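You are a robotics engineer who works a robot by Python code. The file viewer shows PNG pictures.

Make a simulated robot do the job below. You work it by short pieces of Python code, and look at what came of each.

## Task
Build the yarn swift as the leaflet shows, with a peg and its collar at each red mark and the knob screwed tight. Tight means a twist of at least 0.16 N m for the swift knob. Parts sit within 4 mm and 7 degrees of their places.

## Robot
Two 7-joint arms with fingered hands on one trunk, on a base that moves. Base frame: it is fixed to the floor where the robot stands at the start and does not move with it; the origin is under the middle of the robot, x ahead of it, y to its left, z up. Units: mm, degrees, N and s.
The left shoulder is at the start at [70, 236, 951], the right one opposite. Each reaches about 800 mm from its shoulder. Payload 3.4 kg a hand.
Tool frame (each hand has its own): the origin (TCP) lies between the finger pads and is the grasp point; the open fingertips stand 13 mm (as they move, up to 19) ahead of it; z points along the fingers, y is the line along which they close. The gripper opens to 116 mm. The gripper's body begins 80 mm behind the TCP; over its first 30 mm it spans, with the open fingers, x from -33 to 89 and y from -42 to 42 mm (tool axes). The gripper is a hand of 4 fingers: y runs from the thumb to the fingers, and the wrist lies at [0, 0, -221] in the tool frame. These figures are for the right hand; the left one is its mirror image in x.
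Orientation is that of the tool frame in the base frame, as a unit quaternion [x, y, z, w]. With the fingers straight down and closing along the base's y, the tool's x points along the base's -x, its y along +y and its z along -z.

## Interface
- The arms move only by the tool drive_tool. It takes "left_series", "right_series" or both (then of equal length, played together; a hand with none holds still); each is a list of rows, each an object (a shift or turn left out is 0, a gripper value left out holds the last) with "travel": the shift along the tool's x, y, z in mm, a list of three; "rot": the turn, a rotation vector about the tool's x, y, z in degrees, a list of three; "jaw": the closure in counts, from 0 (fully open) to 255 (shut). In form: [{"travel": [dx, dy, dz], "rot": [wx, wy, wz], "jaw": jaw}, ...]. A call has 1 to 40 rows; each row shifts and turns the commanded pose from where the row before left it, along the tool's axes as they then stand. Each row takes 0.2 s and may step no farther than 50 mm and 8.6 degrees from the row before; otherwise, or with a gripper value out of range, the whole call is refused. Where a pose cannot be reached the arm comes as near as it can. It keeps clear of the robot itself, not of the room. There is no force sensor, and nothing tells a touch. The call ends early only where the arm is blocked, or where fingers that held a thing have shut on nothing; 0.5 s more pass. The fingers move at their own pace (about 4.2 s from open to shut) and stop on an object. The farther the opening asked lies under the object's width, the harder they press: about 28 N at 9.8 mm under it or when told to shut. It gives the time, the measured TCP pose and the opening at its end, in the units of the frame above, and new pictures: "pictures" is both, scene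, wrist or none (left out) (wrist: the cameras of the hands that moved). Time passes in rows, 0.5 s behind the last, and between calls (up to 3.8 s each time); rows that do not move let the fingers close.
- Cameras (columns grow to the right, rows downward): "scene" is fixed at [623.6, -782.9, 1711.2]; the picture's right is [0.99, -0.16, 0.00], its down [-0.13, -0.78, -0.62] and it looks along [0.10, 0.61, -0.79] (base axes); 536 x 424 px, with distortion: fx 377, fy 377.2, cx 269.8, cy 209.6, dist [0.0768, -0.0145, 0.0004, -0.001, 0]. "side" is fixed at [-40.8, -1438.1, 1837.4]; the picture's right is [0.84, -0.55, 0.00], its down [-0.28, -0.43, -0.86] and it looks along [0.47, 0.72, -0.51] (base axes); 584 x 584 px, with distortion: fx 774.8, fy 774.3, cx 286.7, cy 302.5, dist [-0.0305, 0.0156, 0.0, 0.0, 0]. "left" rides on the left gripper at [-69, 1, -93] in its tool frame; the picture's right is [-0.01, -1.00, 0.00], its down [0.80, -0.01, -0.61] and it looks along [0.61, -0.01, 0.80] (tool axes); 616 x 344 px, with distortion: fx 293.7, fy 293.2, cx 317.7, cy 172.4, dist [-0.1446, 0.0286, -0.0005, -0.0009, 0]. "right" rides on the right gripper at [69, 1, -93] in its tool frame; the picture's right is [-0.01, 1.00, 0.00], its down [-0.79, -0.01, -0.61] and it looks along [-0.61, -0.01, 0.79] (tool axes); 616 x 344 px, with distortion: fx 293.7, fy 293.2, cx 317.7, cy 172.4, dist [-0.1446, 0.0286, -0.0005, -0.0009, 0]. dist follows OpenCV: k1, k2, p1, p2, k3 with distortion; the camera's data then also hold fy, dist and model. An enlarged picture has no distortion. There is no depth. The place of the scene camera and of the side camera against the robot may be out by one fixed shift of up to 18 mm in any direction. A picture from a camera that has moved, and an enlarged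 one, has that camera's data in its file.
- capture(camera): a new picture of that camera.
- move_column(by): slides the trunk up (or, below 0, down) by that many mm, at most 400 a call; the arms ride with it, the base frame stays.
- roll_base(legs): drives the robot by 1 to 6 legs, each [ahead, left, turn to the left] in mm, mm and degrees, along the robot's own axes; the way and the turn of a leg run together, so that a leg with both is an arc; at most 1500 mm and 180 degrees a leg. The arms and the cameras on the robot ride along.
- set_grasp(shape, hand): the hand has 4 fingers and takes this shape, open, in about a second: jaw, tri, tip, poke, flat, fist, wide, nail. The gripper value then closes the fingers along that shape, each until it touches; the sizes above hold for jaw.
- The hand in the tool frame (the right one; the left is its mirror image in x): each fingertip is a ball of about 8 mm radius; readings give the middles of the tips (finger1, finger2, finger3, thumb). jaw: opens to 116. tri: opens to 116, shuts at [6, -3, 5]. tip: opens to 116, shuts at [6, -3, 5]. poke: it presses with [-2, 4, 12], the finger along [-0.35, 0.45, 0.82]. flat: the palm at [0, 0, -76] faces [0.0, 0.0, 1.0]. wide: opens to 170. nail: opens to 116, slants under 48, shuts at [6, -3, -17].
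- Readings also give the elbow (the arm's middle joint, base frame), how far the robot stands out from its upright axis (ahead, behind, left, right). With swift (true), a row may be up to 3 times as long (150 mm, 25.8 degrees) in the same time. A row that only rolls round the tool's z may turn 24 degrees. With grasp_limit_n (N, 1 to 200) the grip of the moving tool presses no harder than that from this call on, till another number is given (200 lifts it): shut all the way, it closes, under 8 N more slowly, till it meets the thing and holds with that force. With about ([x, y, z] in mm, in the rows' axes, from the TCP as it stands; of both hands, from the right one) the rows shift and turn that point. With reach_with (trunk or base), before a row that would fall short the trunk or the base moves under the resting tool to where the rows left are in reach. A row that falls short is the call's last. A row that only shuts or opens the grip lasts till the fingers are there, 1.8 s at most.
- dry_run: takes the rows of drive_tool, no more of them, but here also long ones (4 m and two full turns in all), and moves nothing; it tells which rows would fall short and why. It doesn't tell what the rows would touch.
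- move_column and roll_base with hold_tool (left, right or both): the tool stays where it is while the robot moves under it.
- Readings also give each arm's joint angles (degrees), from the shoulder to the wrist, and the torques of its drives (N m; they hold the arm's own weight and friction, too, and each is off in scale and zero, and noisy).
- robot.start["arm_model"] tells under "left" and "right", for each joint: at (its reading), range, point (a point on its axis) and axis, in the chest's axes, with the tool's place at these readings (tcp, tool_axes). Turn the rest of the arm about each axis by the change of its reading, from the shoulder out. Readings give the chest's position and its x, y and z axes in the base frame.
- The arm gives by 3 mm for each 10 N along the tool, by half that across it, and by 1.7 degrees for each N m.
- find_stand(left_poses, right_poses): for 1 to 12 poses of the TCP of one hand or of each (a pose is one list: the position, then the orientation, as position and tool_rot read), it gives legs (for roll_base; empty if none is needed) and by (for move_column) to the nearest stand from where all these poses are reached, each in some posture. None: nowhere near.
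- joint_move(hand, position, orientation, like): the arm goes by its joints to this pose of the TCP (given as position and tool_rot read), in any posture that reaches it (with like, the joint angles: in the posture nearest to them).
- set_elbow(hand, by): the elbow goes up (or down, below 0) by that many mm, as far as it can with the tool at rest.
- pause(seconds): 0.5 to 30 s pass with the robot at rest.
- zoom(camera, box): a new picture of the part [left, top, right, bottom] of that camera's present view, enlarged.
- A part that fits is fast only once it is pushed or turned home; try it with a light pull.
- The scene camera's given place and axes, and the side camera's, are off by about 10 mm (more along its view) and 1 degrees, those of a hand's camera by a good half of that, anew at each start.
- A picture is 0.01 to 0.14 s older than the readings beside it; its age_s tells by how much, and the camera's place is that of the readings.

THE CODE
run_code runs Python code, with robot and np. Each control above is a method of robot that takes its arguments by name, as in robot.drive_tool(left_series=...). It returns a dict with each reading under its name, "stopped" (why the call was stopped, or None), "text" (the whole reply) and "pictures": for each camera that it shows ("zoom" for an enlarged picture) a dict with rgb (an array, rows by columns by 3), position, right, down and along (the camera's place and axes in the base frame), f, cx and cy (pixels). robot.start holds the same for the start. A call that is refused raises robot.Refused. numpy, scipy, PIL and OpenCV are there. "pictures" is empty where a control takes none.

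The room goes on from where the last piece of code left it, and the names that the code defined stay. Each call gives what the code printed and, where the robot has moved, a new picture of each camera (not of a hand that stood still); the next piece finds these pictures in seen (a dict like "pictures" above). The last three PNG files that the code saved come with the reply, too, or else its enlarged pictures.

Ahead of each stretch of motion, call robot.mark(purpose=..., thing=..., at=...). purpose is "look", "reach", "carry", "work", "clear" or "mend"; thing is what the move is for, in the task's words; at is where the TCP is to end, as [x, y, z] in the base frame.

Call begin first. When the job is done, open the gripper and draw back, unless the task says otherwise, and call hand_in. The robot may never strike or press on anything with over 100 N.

Request:
begin()

```text
The code runs in /workdir/runs/start0.
time_s: 0.0
left_position: [529.2, 95.1, 1043.3]
left_tool_rot: [0.0, 1.0, -0.001, -0.001]
left_opening: 115.9
left_shape: jaw
left_fingertips: [[-18.5, 66.0, 4.6], [18.7, 66.0, 5.1], [19.4, -66.6, 4.8], [-18.5, -65.8, 5.4]]
left_joint angles: [130.4, 0.4, -111.5, 29.9, -51.7, 115.1, -59.6]
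left_joint torques: [17.42, 1.11, 1.66, -2.55, -0.18, 0.18, 0.03]
left_elbow: [286.3, 209.4, 1120.4]
right_position: [385.9, -216.9, 1097.1]
right_tool_rot: [0.0, 1.0, 0.001, 0.0]
right_opening: 115.6
right_shape: jaw
right_fingertips: [[19.2, 66.2, 4.5], [-18.4, 65.2, 5.0], [-18.8, -66.0, 5.2], [18.7, -65.3, 5.5]]
right_joint angles: [-18.1, 146.5, 55.2, 78.6, -37.4, 113.7, 128.1]
right_joint torques: [8.08, 2.7, 3.09, -3.79, 0.05, -0.05, -0.01]
right_elbow: [159.5, -364.7, 1177.2]
trunk travel left (down, up): [-458.0, 482.0]
robot x, y, heading: [0.6, -0.4, -0.3]
stands out: [626.0, 263.0, 297.0, 445.0]
chest position: [1.8, -1.5, 951.1]
chest axes: [[1.0, 0.0, -0.0026], [0.0, 1.0, 0.0007], [0.0026, -0.0007, 1.0]]
at 0 s; pictures: scene, right, left, side
```

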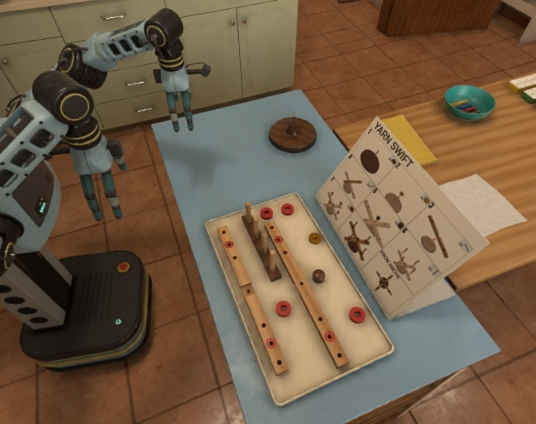

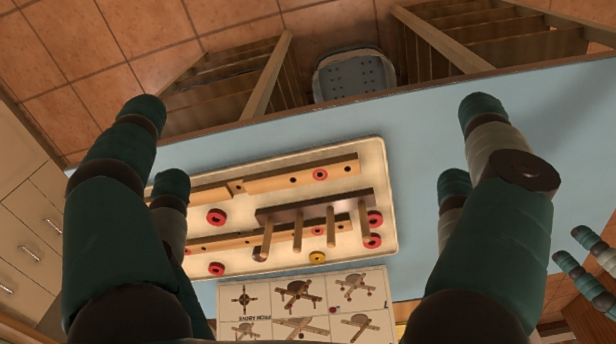

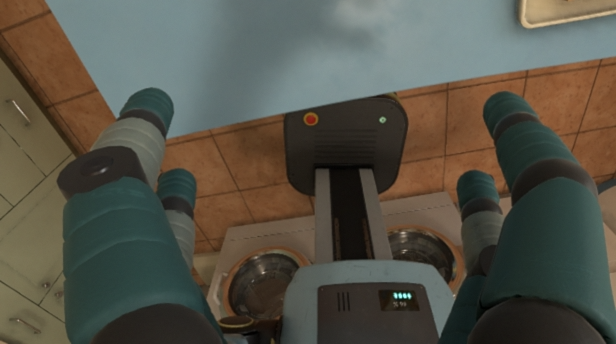

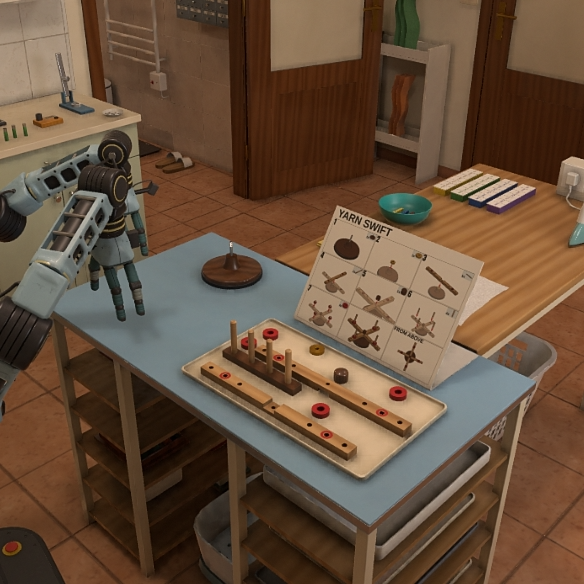

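```python
from PIL import Image
def sv(p,name,scale=1):
    im=Image.fromarray(p['rgb'])
    if scale!=1: im=im.resize((int(im.width*scale),int(im.height*scale)),Image.LANCZOS)
    im.save(name)
r=robot.zoom(camera='side',box=[290,195,490,395])
z=r['pictures']['zoom']; print(z.keys(), z['rgb'].shape, r['text'])
sv(z,'a.png')
print(robot.start.keys())
print(robot.start['arm_model'])
```

```text
dict_keys(['position', 'right', 'down', 'along', 'f', 'cx', 'cy', 'age_s', 'rgb']) (584, 584, 3) 2.91 times; it has an f, cx and cy of its own
dict_keys(['stopped', 'text', 'time_s', 'left_position', 'left_tool_rot', 'left_opening', 'left_shape', 'left_fingertips', 'left_joint angles', 'left_joint torques', 'left_elbow', 'right_position', 'right_tool_rot', 'right_opening', 'right_shape', 'right_fingertips', 'right_joint angles', 'right_joint torques', 'right_elbow', 'trunk travel left (down, up)', 'robot x, y, heading', 'stands out', 'chest position', 'chest axes', 'pictures', 'arm_model'])
{'left': {'at': [130.43, 0.41, -111.47, 29.91, -51.73, 115.09, -59.63], 'range': [[-66.0, 170.0], [-23.0, 147.0], [-147.0, 147.0], [2.0, 144.0], [-164.0, 164.0], [-115.0, 115.0], [-172.0, 172.0]], 'point': [[67.5, 169.8, 0.2], [67.5, 236.7, 0.1], [129.8, 237.3, 53.5], [282.2, 212.1, 170.2], [362.7, 190.9, 227.8], [523.6, 96.5, 316.1], [523.8, 96.4, 261.1]], 'axis': [[0.0, -1.0, 0.0007], [-0.6505, 0.0005, 0.7595], [-0.7595, -0.0075, -0.6505], [0.6034, 0.3655, -0.7087], [-0.7795, 0.4576, -0.4277], [0.5056, 0.8628, 0.0015], [-0.0042, 0.0007, 1.0]], 'slides': [False, False, False, False, False, False, False], 'tcp': [524.5, 96.3, 94.7], 'tool_axes': [[-1.0, 0.0, -0.0042], [0.0, 1.0, -0.0007], [0.0042, -0.0007, -1.0]]}, 'right': {'at': [-18.1, 146.52, 55.22, 78.62, -37.41, 113.71, 128.08], 'range':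 [[-66.0, 170.0], [-23.0, 147.0], [-147.0, 147.0], [2.0, 144.0], [-164.0, 164.0], [-115.0, 115.0], [-172.0, 172.0]], 'point': [[67.5, -168.6, 0.4], [67.5, -235.5, 0.4], [88.6, -280.7, 65.6], [157.4, -366.6, 224.8], [230.6, -331.3, 285.2], [379.1, -215.1, 369.1], [379.4, -215.1, 314.1]], 'axis': [[0.0, -1.0, 0.0007], [-0.9513, 0.0002, 0.3081], [0.257, -0.5512, 0.7938], [-0.6844, 0.4761, 0.5522], [0.7196, 0.5629, 0.4065], [-0.6149, 0.7886, -0.0035], [0.006, 0.0002, -1.0]], 'slides': [False, False, False, False, False, False, False], 'tcp': [380.4, -215.0, 147.7], 'tool_axes': [[-1.0, 0.0023, -0.006], [0.0023, 1.0, 0.0002], [0.006, 0.0002, -1.0]]}}
at 0 s; pictures: a.png
```

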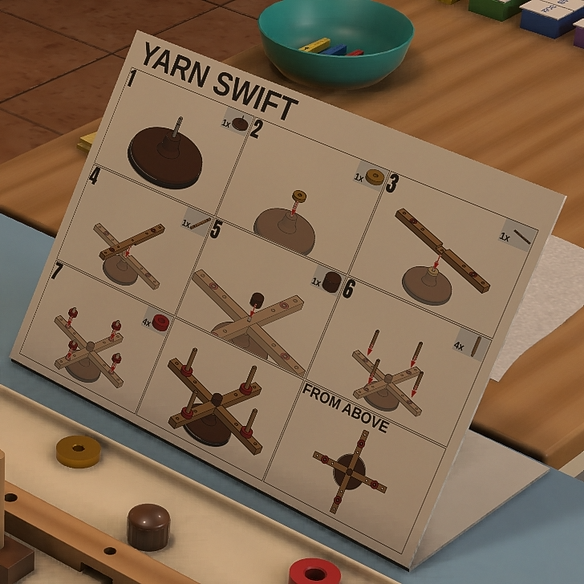

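```python
def zm(cam,box,name=None,scale=1):
    z=robot.zoom(camera=cam,box=[int(b) for b in box])['pictures']['zoom']
    if name: sv(z,name,scale)
    return z
zm('side',[318,210,410,302],'a.png',1.5)
zm('side',[385,235,480,330],'b.png',1.5)
zm('side',[295,265,395,365],'c.png',1.5)
```

```text
at 0 s; pictures: a.png, b.png, c.png
```

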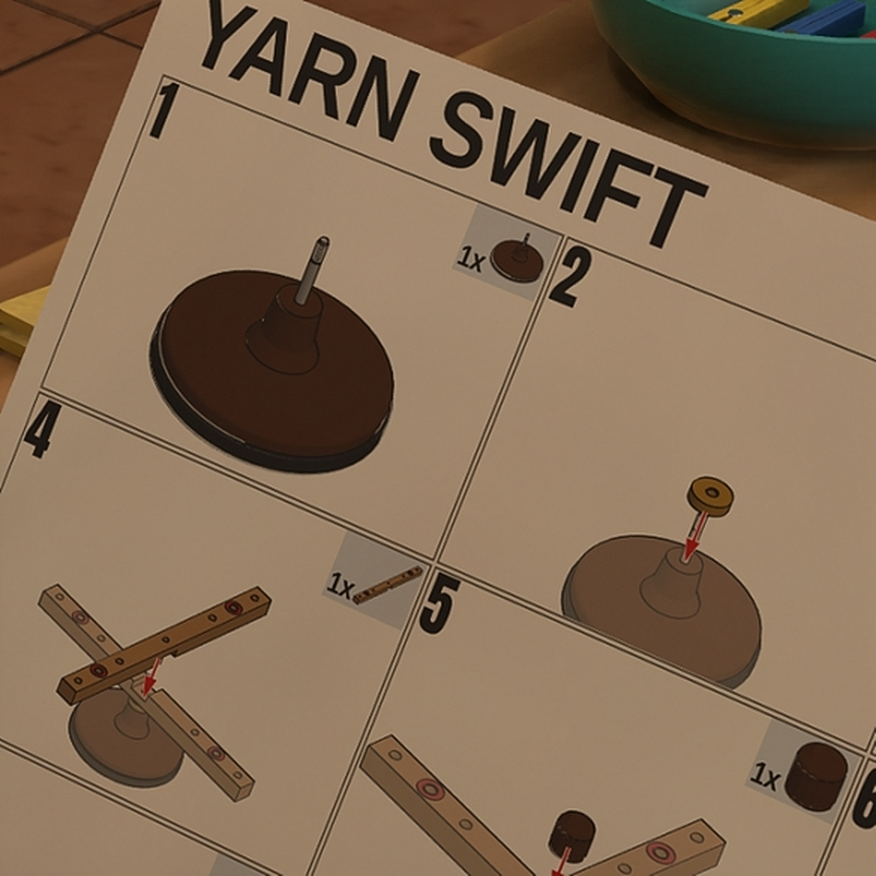

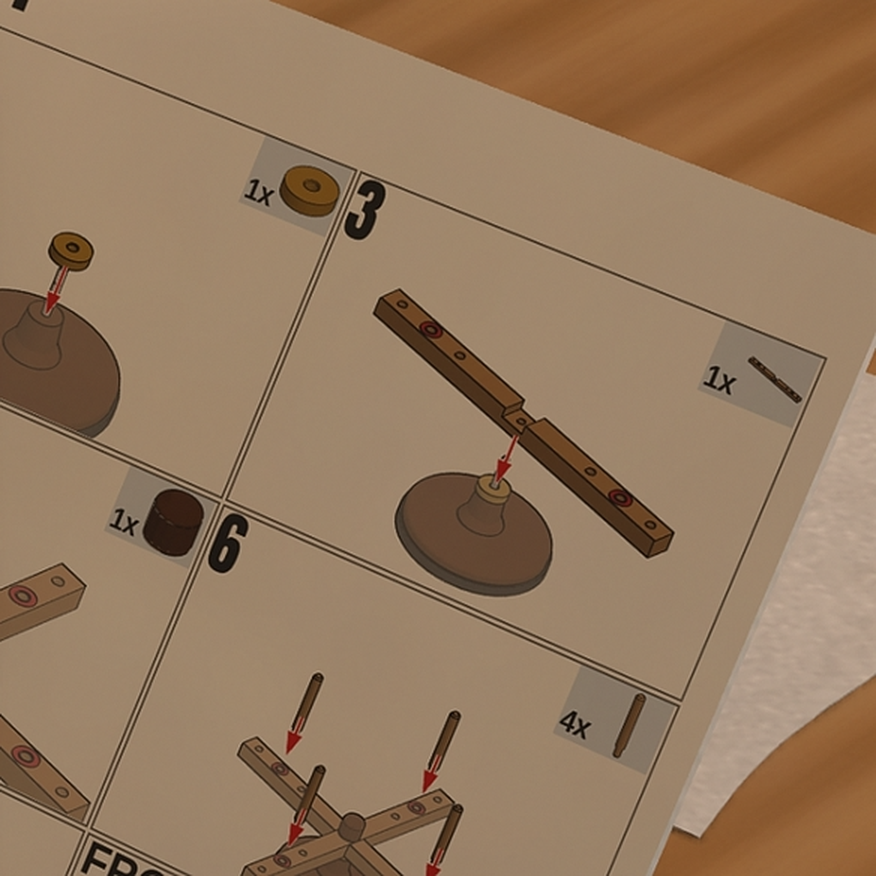

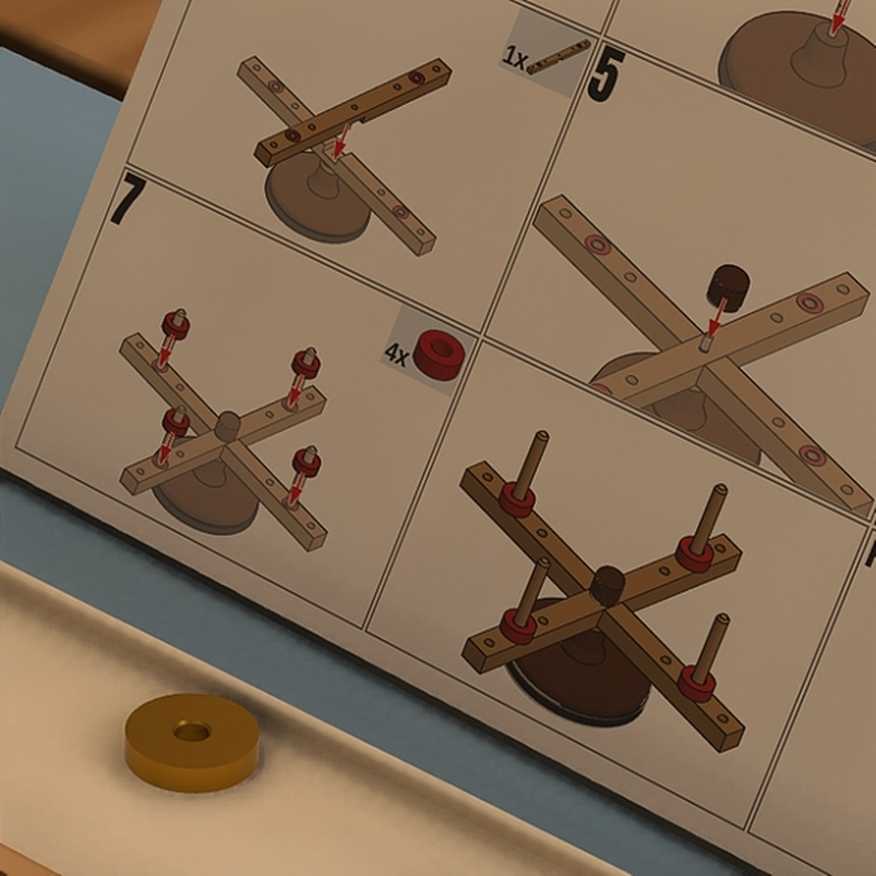

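```python
zm('side',[365,290,465,390],'a.png',1.5)
zm('side',[175,300,335,460],'b.png',1.5)
zm('side',[290,330,450,490],'c.png',1.5)
```

```text
at 0 s; pictures: a.png, b.png, c.png
```

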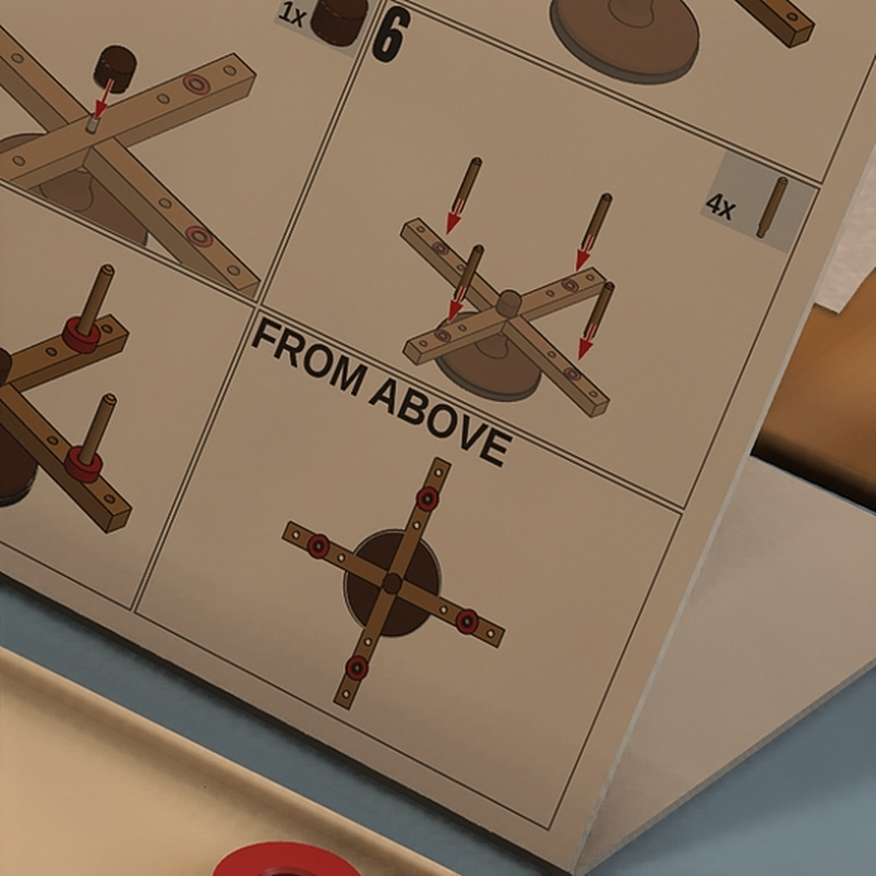

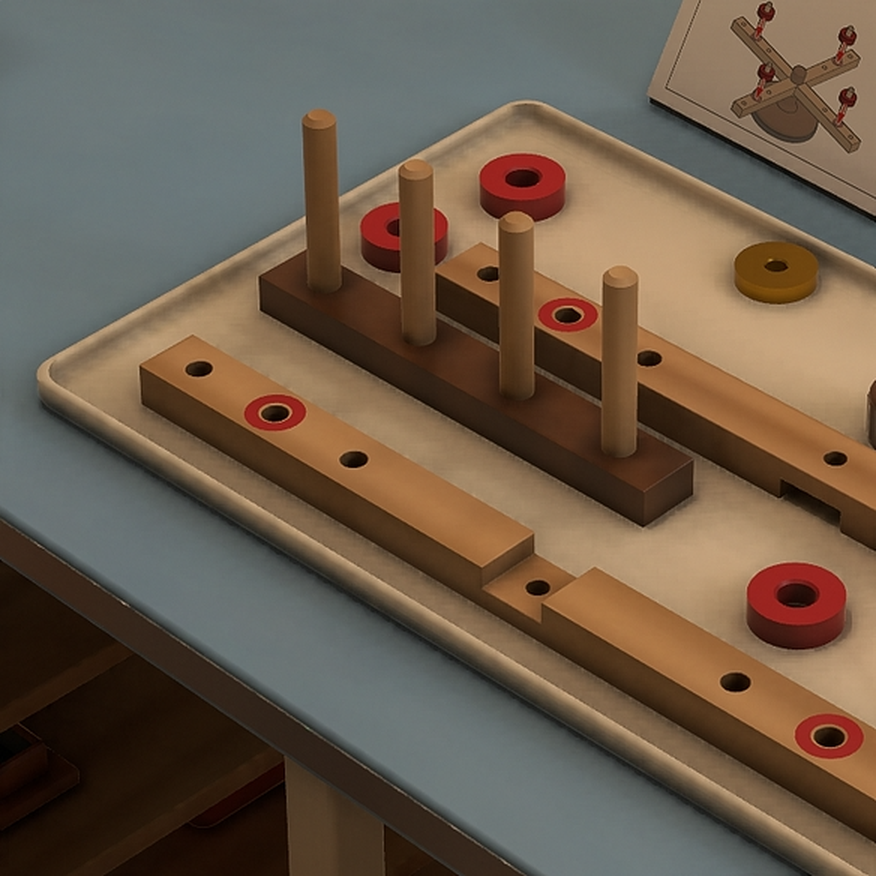

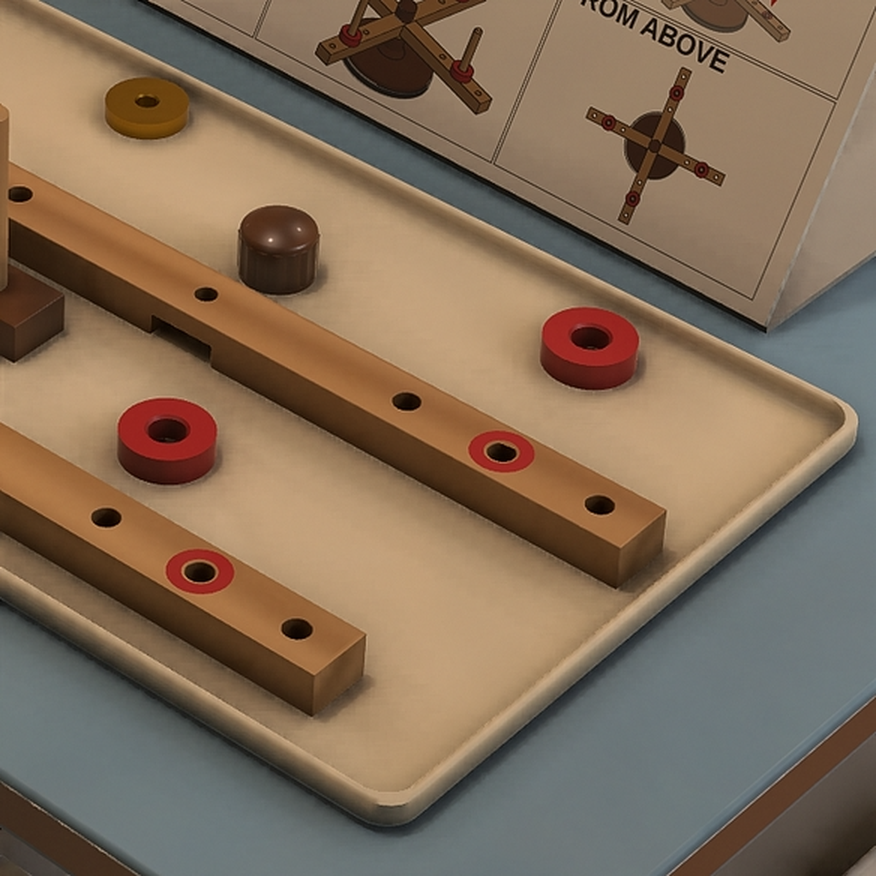

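```python
Z={}
Z['side_a']=zm('side',[175,300,335,460])
Z['side_b']=zm('side',[290,330,450,490])
Z['side_base']=zm('side',[185,215,285,315],'a.png',1.5)
Z['sc_a']=zm('scene',[200,180,340,291],'b.png',1.5)
Z['sc_b']=zm('scene',[240,270,400,397],'c.png',1.5)
Z['sc_base']=zm('scene',[248,95,338,166])
for k,z in Z.items(): print(k,z['rgb'].shape,{a:b for a,b in z.items() if a!='rgb'})
for k,z in robot.start['pictures'].items(): print(k,z['rgb'].shape,{a:b for a,b in z.items() if a!='rgb'})
```

```text
side_a (584, 584, 3) {'position': array([  -40.8, -1438.1,  1837.4]), 'right': array([ 0.8369, -0.5473,  0.    ]), 'down': array([-0.2806, -0.4291, -0.8586]), 'along': array([ 0.4699,  0.7185, -0.5127]), 'f': 2820.1, 'cx': 407.5, 'cy': 9.1, 'age_s': 0.014}
side_b (584, 584, 3) {'position': array([  -40.8, -1438.1,  1837.4]), 'right': array([ 0.8369, -0.5473,  0.    ]), 'down': array([-0.2806, -0.4291, -0.8586]), 'along': array([ 0.4699,  0.7185, -0.5127]), 'f': 2817.2, 'cx': -11.9, 'cy': -100.2, 'age_s': 0.014}
side_base (584, 584, 3) {'position': array([  -40.8, -1438.1,  1837.4]), 'right': array([ 0.8369, -0.5473,  0.    ]), 'down': array([-0.2806, -0.4291, -0.8586]), 'along': array([ 0.4699,  0.7185, -0.5127]), 'f': 4517.9, 'cx': 593.5, 'cy': 511.1, 'age_s': 0.014}
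sc_a (421, 536, 3) {'position': array([ 623.6, -782.9, 1711.2]), 'right': array([ 0.9864, -0.1645,  0.    ]), 'down': array([-0.1295, -0.7762, -0.617 ]), 'along': array([ 0.1015,  0.6086, -0.7869]), 'f': 1434.8, 'cx': 267.0, 'cy': 112.4, 'age_s': 0.039}
sc_b (421, 536, 3) {'position': array([ 623.6, -782.9, 1711.2]), 'right': array([ 0.9864, -0.1645,  0.    ]), 'down': array([-0.1295, -0.7762, -0.617 ]), 'along': array([ 0.1015,  0.6086, -0.7869]), 'f': 1273.6, 'cx': 100.3, 'cy': -201.1, 'age_s': 0.039}
sc_base (421, 536, 3) {'position': array([ 623.6, -782.9, 1711.2]), 'right': array([ 0.9864, -0.1645,  0.    ]), 'down': array([-0.1295, -0.7762, -0.617 ]), 'along': array([ 0.1015,  0.6086, -0.7869]), 'f': 2252.2, 'cx': 129.8, 'cy': 680.1, 'age_s': 0.039}
scene (424, 536, 3) {'position': array([ 623.6, -782.9, 1711.2]), 'right': array([ 0.9864, -0.1645,  0.    ]), 'down': array([-0.1295, -0.7762, -0.617 ]), 'along': array([ 0.1015,  0.6086, -0.7869]), 'f': 377.0, 'cx': 269.8, 'cy': 209.6, 'fy': 377.2, 'dist': array([ 0.0768, -0.0145,  0.0004, -0.001 ,  0.    ]), 'model': 'radial', 'age_s': 0.039}
right (344, 616, 3) {'position': array([ 317.1, -215.3, 1189.4]), 'right': array([0.0103, 0.9999, 0.0018]), 'down': array([ 0.7944, -0.0094,  0.6073]), 'along': array([ 0.6073, -0.0048, -0.7944]), 'f': 293.7, 'cx': 317.7, 'cy': 172.4, 'fy': 293.2, 'dist': array([-0.1446,  0.0286, -0.0005, -0.0009,  0.    ]), 'model': 'radial', 'age_s': 0.022}
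left (344, 616, 3) {'position': array([ 599. ,   95. , 1135.7]), 'right': array([ 0.0085, -1.    , -0.0013]), 'down': array([-0.7948, -0.0075,  0.6068]), 'along': array([-0.6067, -0.0042, -0.7949]), 'f': 293.7, 'cx': 317.7, 'cy': 172.4, 'fy': 293.2, 'dist': array([-0.1446,  0.0286, -0.0005, -0.0009,  0.    ]), 'model': 'radial', 'age_s': 0.039}
side (584, 584, 3) {'position': array([  -40.8, -1438.1,  1837.4]), 'right': array([ 0.8369, -0.5473,  0.    ]), 'down': array([-0.2806, -0.4291, -0.8586]), 'along': array([ 0.4699,  0.7185, -0.5127]), 'f': 774.8, 'cx': 286.7, 'cy': 302.5, 'fy': 774.3, 'dist': array([-0.0305,  0.0156,  0.    ,  0.    ,  0.    ]), 'model': 'radial', 'age_s': 0.014}
at 0 s; pictures: a.png, b.png, c.png
```

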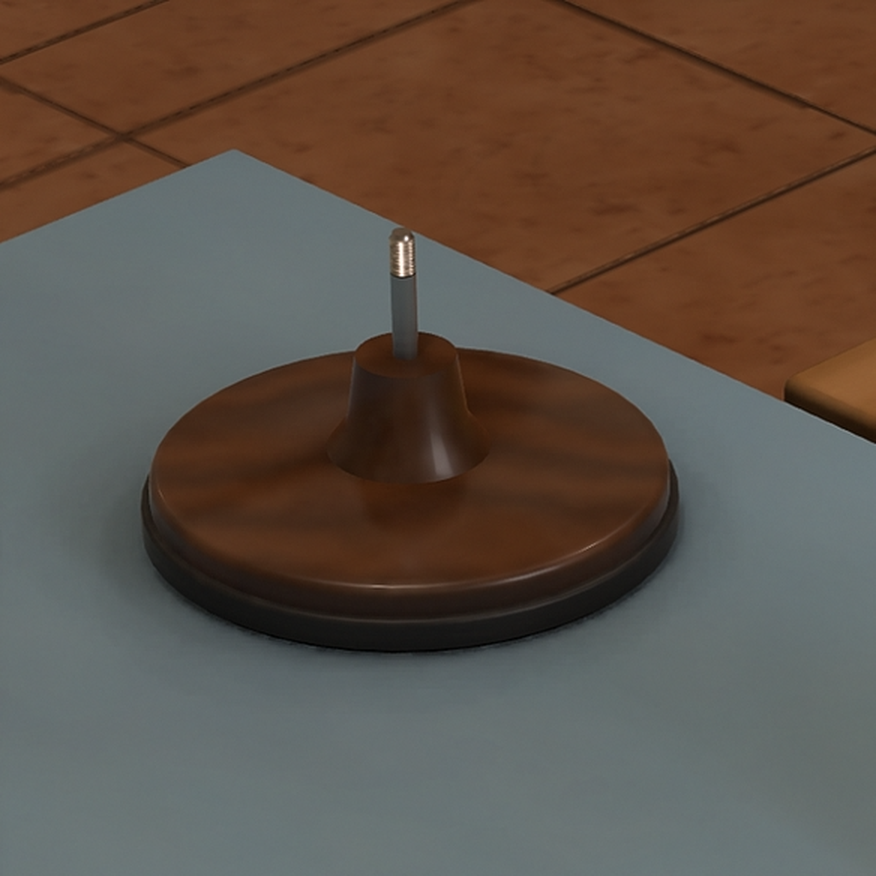

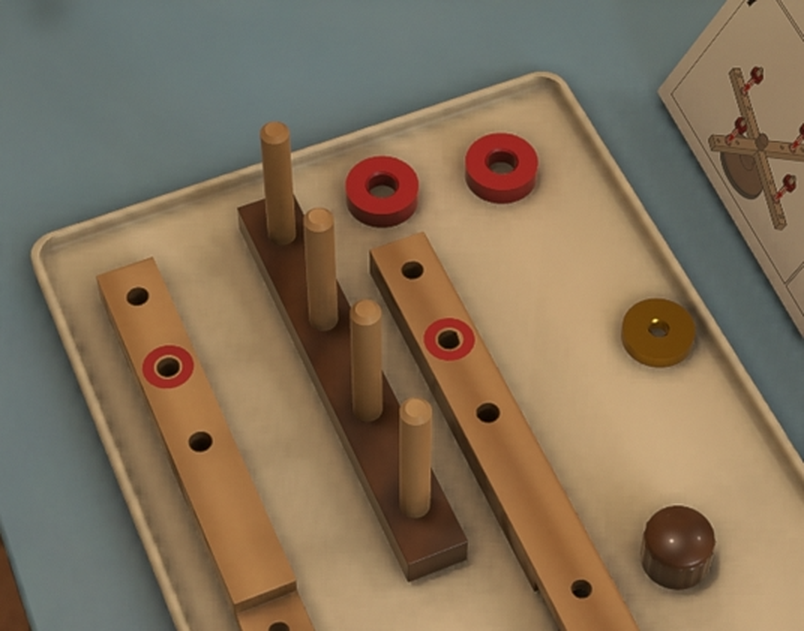

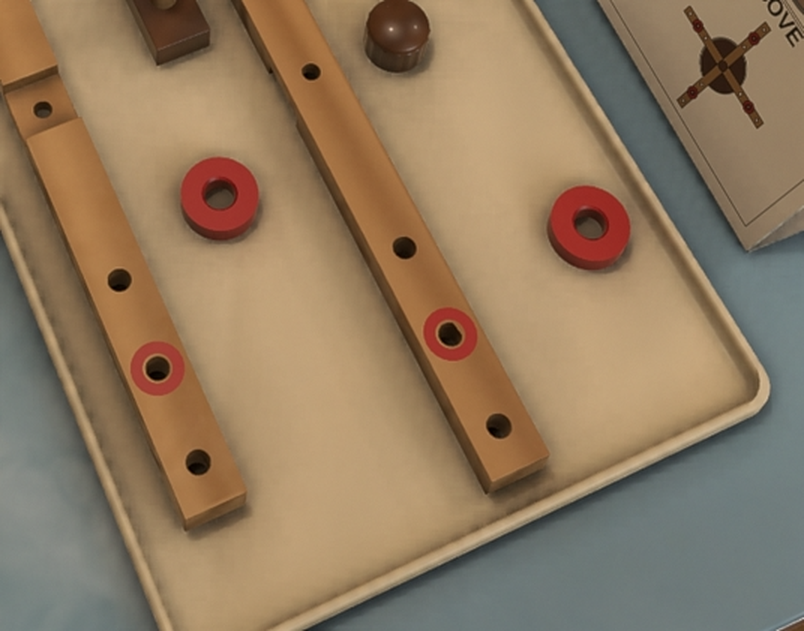

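```python
Z['r0_a']=zm('right',[245,145,405,285],'a.png',1.5)
Z['r0_b']=zm('right',[140,160,300,290],'b.png',1.5)
sv(Z['sc_base'],'c.png',1.5)
for k in ['r0_a','r0_b']: z=Z[k];print(k,z['rgb'].shape,{a:b for a,b in z.items() if a!='rgb'})
```

```text
r0_a (346, 616, 3) {'position': array([ 317.1, -215.3, 1189.4]), 'right': array([0.0103, 0.9999, 0.0018]), 'down': array([ 0.7944, -0.0094,  0.6073]), 'along': array([ 0.6073, -0.0048, -0.7944]), 'f': 702.2, 'cx': 289.2, 'cy': 66.6, 'age_s': 0.022}
r0_b (346, 616, 3) {'position': array([ 317.1, -215.3, 1189.4]), 'right': array([0.0103, 0.9999, 0.0018]), 'down': array([ 0.7944, -0.0094,  0.6073]), 'along': array([ 0.6073, -0.0048, -0.7944]), 'f': 722.4, 'cx': 566.3, 'cy': 31.9, 'age_s': 0.022}
at 0 s; pictures: a.png, b.png, c.png
```

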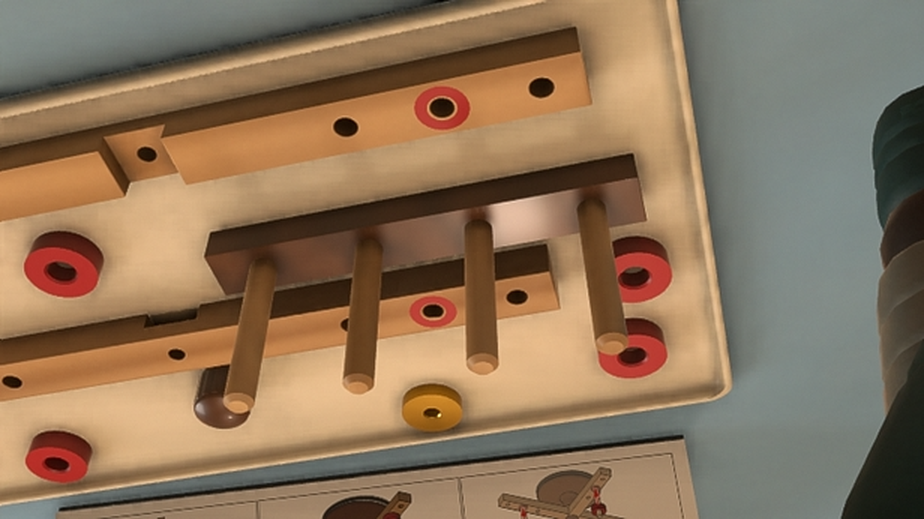

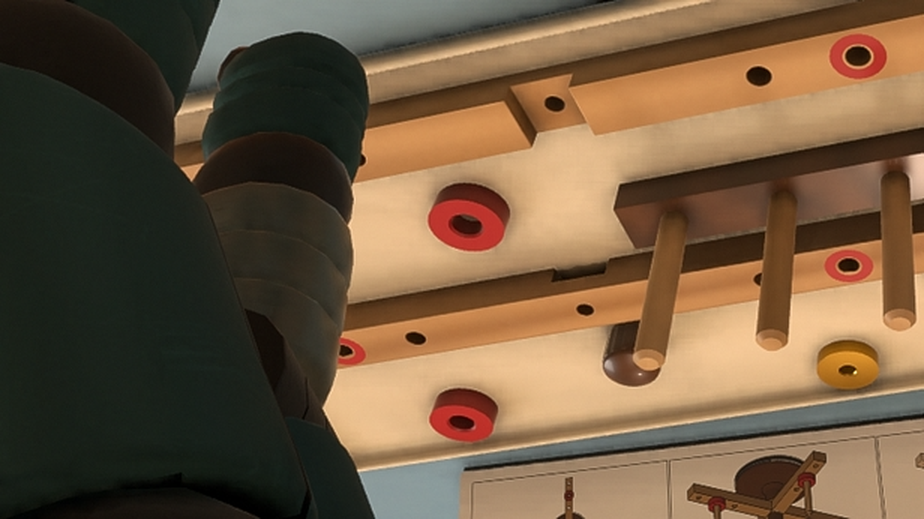

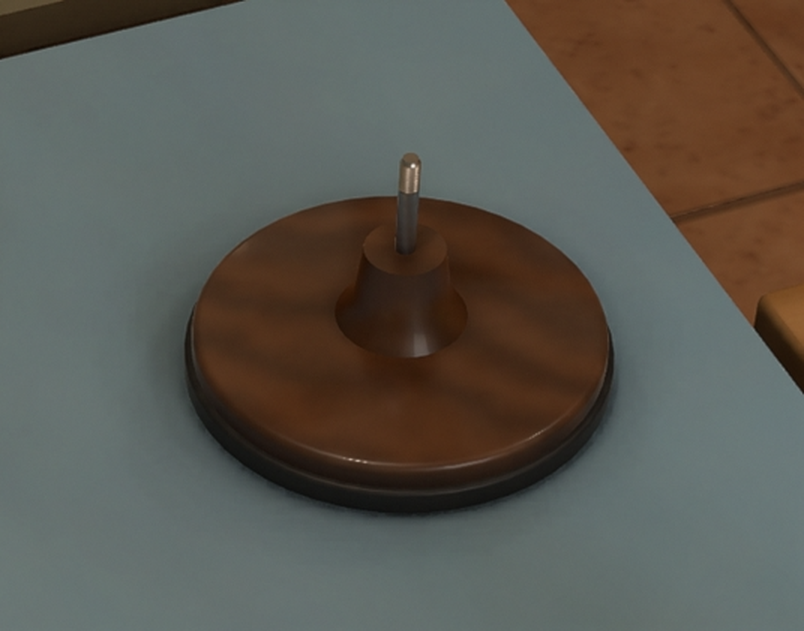

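```python
Z['sc_rh']=zm('scene',[60,140,170,227],'a.png',1.5)
Z['sc_lh']=zm('scene',[135,60,235,139],'b.png',1.5)
Z['side_h']=zm('side',[70,215,180,325],'c.png',1.5)
```

```text
at 0 s; pictures: a.png, b.png, c.png
```

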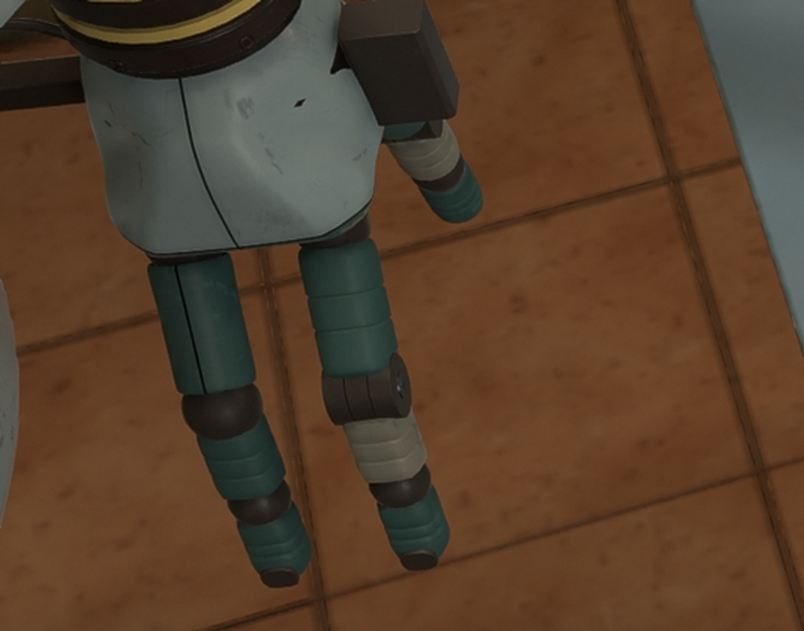

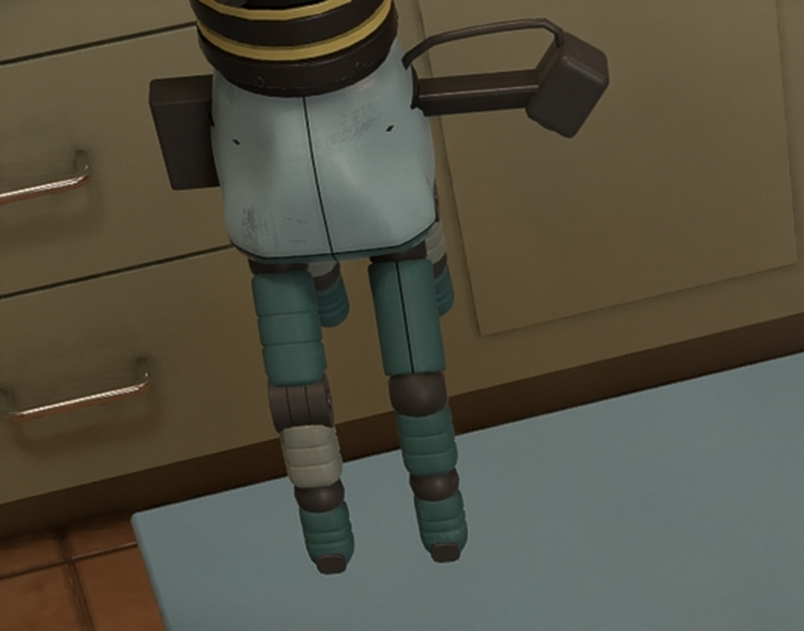

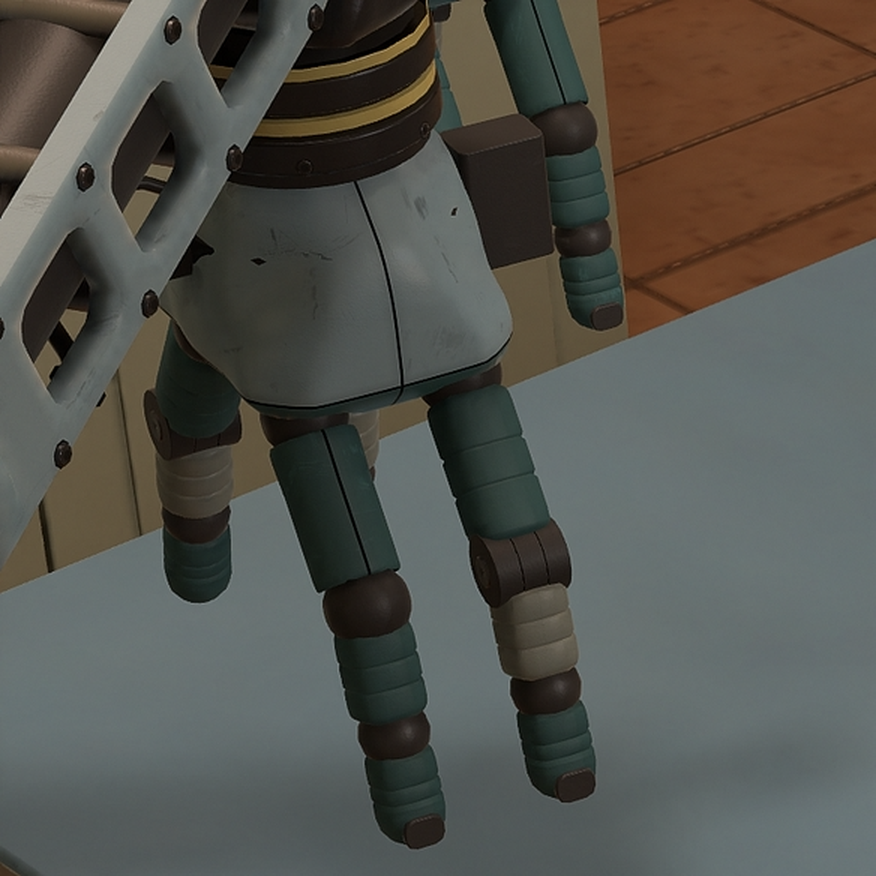

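```python
from scipy.spatial.transform import Rotation as Rot
from scipy.optimize import least_squares
import cv2
np.set_printoptions(precision=2,suppress=True,linewidth=160)
S=robot.start
def pose(r,h): return np.array(r[h+'_position'],float), Rot.from_quat(r[h+'_tool_rot']).as_matrix()
def camR(z): return np.array([z['right'],z['down'],z['along']]).T
OBS=[]  # (view, name, u, v, sigma)
def add(view,d,s=1.5,sig=1.0):
    for k,(u,v) in d.items(): OBS.append((view,k,(u+.5)/s-.5,(v+.5)/s-.5,sig))
add('side_a',dict(A1=(199,369),A2=(274,413),A3=(354,460),Ac=(538,588),A4=(735,682),A5=(829,736),B1=(489,274),B2=(567,315),B3=(649,358),Bc=(835,458),P1=(319,116),P2=(415,165),P3=(516,218),P4=(620,272),C2=(522,177),C3=(797,592),W=(776,265)))
add('side_b',dict(A4=(106,518),A5=(200,572),A6=(297,629),B3=(20,194),Bc=(206,294),B4=(406,401),B5=(501,452),B6=(599,505),C3=(167,429),C4=(590,336),W=(147,101)))
add('sc_a',dict(A1=(137,296),A2=(168,367),A3=(201,441),B1=(412,270),B2=(449,339),B3=(488,412),Bc=(581,589),P1=(274,130),P2=(318,217),P3=(366,309),P4=(415,409),C1=(382,184),C2=(502,160),W=(659,327)))
add('sc_b',dict(Ac=(43,110),A4=(119,280),A5=(158,368),A6=(198,462),Bc=(311,72),B4=(404,247),B5=(450,334),B6=(498,426),C3=(220,192),C4=(590,222)))
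add('r0_a',dict(A1=(541,88),A2=(442,108),A3=(345,127),Ac=(146,154),B1=(517,297),B2=(433,311),Bc=(177,354),B4=(12,382),P1=(612,347),P2=(483,367),P3=(358,386),P4=(238,406),C1=(636,277),C2=(632,355),C3=(61,271),C4=(57,464),W=(432,412)))
add('r0_b',dict(A2=(858,56),A3=(759,76),Ac=(555,104),B2=(848,266),Bc=(585,310),B4=(415,338),C3=(466,225),C4=(461,423),W=(848,370)))
add('side_base',dict(pin=(402,232),cone=(405,354)),sig=2)
add('sc_base',dict(pin=(411,157),cone=(405,248)),sig=2)
add('sc_rh',dict(R3=(277,553),R2=(416,537),R1=(457,197)),sig=4)
add('sc_lh',dict(L2=(329,545),L3=(442,533)),sig=4)
add('side_h',dict(R3=(408,812),R2=(561,768),R0=(197,572),L3=(595,302)),sig=4)
FIX={}
for h,c in (('right','R'),('left','L')):
    p,R=pose(S,h)
    for i,t in enumerate(S[h+'_fingertips']): FIX[c+str(i)]=p+R@np.array(t)
print(FIX)
def camname(v): return 'side' if v.startswith('side') else 'scene' if v.startswith('sc') else 'right' if v.startswith('r') else 'left'
def ray0(z,u,v):
    d=camR(z)@np.array([(u-z['cx'])/z['f'],(v-z['cy'])/z['f'],1]); return np.array(z['position']),d/np.linalg.norm(d)
def tri(rays):
    A=np.zeros((3,3));b=np.zeros(3)
    for o,d in rays:
        M=np.eye(3)-np.outer(d,d);A+=M;b+=M@o
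    return np.linalg.solve(A,b)
names=sorted({o[1] for o in OBS}-set(FIX))
X0={n:tri([ray0(Z[o[0]],o[2],o[3]) for o in OBS if o[1]==n]) for n in names}
cams=['side','scene','right']
def res(x):
    C={c:x[6*i:6*i+6] for i,c in enumerate(cams)}
    X={n:x[18+3*i:21+3*i] for i,n in enumerate(names)};X.update(FIX)
    out=[]
    for vw,n,u,v,s in OBS:
        z=Z[vw];c=C[camname(vw)]
        R=camR(z)@Rot.from_rotvec(np.radians(c[3:])).as_matrix();o=z['position']+camR(z)@c[:3]
        q=R.T@(X[n]-o)
        out+=[(z['f']*q[0]/q[2]+z['cx']-u)/s,(z['f']*q[1]/q[2]+z['cy']-v)/s]
    for c in cams:
        out+=list(C[c][:3]/(4 if c=='right' else 14))+list(C[c][3:]/(.4 if c=='right' else .8))
    top=[n for n in names if n[0] in 'AB' and n!='Ac']
    zt=np.mean([X[n][2] for n in top])
    out+=[(X[n][2]-zt)/.3 for n in top]
    out+=list((X['pin']-X['cone'])[:2]/.5)
    return np.array(out)
x0=np.r_[np.zeros(18),np.concatenate([X0[n] for n in names])]
sol=least_squares(res,x0);x=sol.x
print(np.sqrt(np.mean(sol.fun**2)),np.abs(sol.fun).max())
for i,c in enumerate(cams): print(c,x[6*i:6*i+6])
X={n:x[18+3*i:21+3*i] for i,n in enumerate(names)}
cov=np.linalg.inv(sol.jac.T@sol.jac)
for i,n in enumerate(names): print(n,X[n],X0[n],np.sqrt(np.diag(cov))[18+3*i:21+3*i])
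CC={c:x[6*i:6*i+6].copy() for i,c in enumerate(cams)};CC['left']=np.zeros(6)
```

```text
{'R0': array([ 366.7 , -150.69, 1092.73]), 'R1': array([ 404.3 , -151.69, 1092.23]), 'R2': array([ 404.7 , -282.89, 1091.77]), 'R3': array([ 367.2 , -282.19, 1091.47]), 'L0': array([ 547.69,  161.09, 1038.53]), 'L1': array([ 510.49,  161.09, 1038.11]), 'L2': array([ 509.79,   28.49, 1038.67]), 'L3': array([ 547.69,   29.29, 1037.99])}
0.2915659512993696 1.2935404053133777
side [ 3.75  4.72  4.21  0.11  0.17 -0.29]
scene [ 6.24  8.66  8.21 -0.19 -0.15 -0.44]
right [ 1.3   3.25 -2.65 -0.44 -0.25 -0.52]
A1 [ 598.15 -171.17  823.99] [ 590.94 -166.27  828.54] [1.54 2.16 2.43]
A2 [ 609.2  -214.63  824.02] [ 600.62 -211.    828.53] [1.61 2.06 2.42]
A3 [ 620.56 -258.46  823.95] [ 611.99 -254.    827.31] [1.71 2.01 2.42]
A4 [ 669.85 -452.14  823.96] [ 666.14 -440.18  818.5 ] [2.24 2.19 2.43]
A5 [ 681.32 -495.52  823.97] [ 677.36 -484.6   818.92] [2.39 2.28 2.43]
A6 [ 692.3  -539.38  823.96] [ 687.97 -529.25  819.24] [2.55 2.4  2.43]
Ac [ 645.31 -355.46  813.9 ] [ 636.72 -349.72  815.15] [2.01 2.05 2.45]
B1 [ 734.23 -176.26  823.92] [ 728.06 -170.72  825.38] [2.2  2.41 2.44]
B2 [ 745.51 -219.79  823.99] [ 737.62 -216.06  825.27] [2.29 2.31 2.44]
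B3 [ 756.92 -263.75  823.95] [ 757.1  -245.58  814.37] [2.41 2.34 2.44]
B4 [ 805.86 -457.36  823.95] [ 798.28 -451.95  820.82] [2.99 2.42 2.45]
B5 [ 816.87 -501.2   823.95] [ 815.31 -490.    816.98] [3.16 2.49 2.44]
B6 [ 827.71 -544.98  823.95] [ 825.75 -534.92  817.54] [3.32 2.58 2.44]
Bc [ 781.26 -360.53  823.93] [ 774.83 -354.17  822.77] [2.66 2.27 2.45]
C1 [ 728.92 -113.77  814.8 ] [ 724.13 -108.91  817.31] [2.29 2.67 2.88]
C2 [ 793.05 -108.45  814.82] [ 787.65 -103.09  816.  ] [2.57 2.85 2.84]
C3 [ 725.12 -413.53  815.86] [ 716.96 -407.73  814.98] [2.48 2.23 2.5 ]
C4 [ 899.63 -455.79  815.18] [ 892.81 -451.09  810.88] [3.57 2.62 2.78]
P1 [ 673.12 -143.2   905.79] [ 666.93 -138.47  908.61] [1.72 2.24 2.15]
P2 [ 686.76 -197.25  905.99] [ 680.29 -192.13  908.18] [1.81 2.12 2.13]
P3 [ 700.85 -251.47  905.67] [ 694.23 -245.88  907.11] [1.93 2.06 2.12]
P4 [ 714.22 -306.04  906.24] [ 707.54 -300.01  906.76] [2.07 2.05 2.11]
W [ 851.18 -220.89  811.01] [ 843.54 -217.09  811.09] [2.94 2.61 2.79]
cone [873.05 219.03 858.96] [883.26 260.24 841.27] [3.21 5.63 3.8 ]
pin [873.09 219.02 901.46] [883.77 260.5  884.79] [3.2  5.63 3.6 ]
at 0 s; pictures: none, as the robot has not moved
```

```python
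def cam(z,c):
    k=CC[c];R0=camR(z)
    return z['position']+R0@k[:3], R0@Rot.from_rotvec(np.radians(k[3:])).as_matrix()
def proj(z,c,P):
    o,R=cam(z,c);q=(np.atleast_2d(P)-o)@R
    return np.c_[z['f']*q[:,0]/q[:,2]+z['cx'],z['f']*q[:,1]/q[:,2]+z['cy']]
def projraw(z,c,P):
    o,R=cam(z,c);q=(np.atleast_2d(P)-o)@R
    K=np.array([[z['f'],0,z['cx']],[0,z['fy'],z['cy']],[0,0,1]])
    return cv2.projectPoints(q,np.zeros(3),np.zeros(3),K,np.array(z['dist']))[0][:,0]
def ray(z,c,u,v,s=1):
    u=(u+.5)/s-.5;v=(v+.5)/s-.5
    o,R=cam(z,c);d=R@np.array([(u-z['cx'])/z['f'],(v-z['cy'])/z['f'],1]);return o,d/np.linalg.norm(d)
def onz(z,c,u,v,h,s=1):
    o,d=ray(z,c,u,v,s);return o+d*(h-o[2])/d[2]
def zat(c,P,w,name=None,s=1.5):
    raw=S['pictures'][c] if c in('side','scene') else robot.capture(camera=c)['pictures'][c]
    H,W=raw['rgb'].shape[:2]
    u,v=projraw(raw,c,P)[0];h=w*H/W
    l=min(max(u-w/2,0),W-w);t=min(max(v-h/2,0),H-h)
    return zm(c,[round(l),round(t),round(l+w),round(t+h)],name,s)
Z['side_wk']=zat('side',[835,-290,815],97,'a.png',2)
Z['side_pg']=zat('side',[690,-290,850],97,'b.png',2)
Z['sc_wk']=zat('scene',[820,-290,815],89,'c.png',2)
```

```text
at 0 s; pictures: a.png, b.png, c.png
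```

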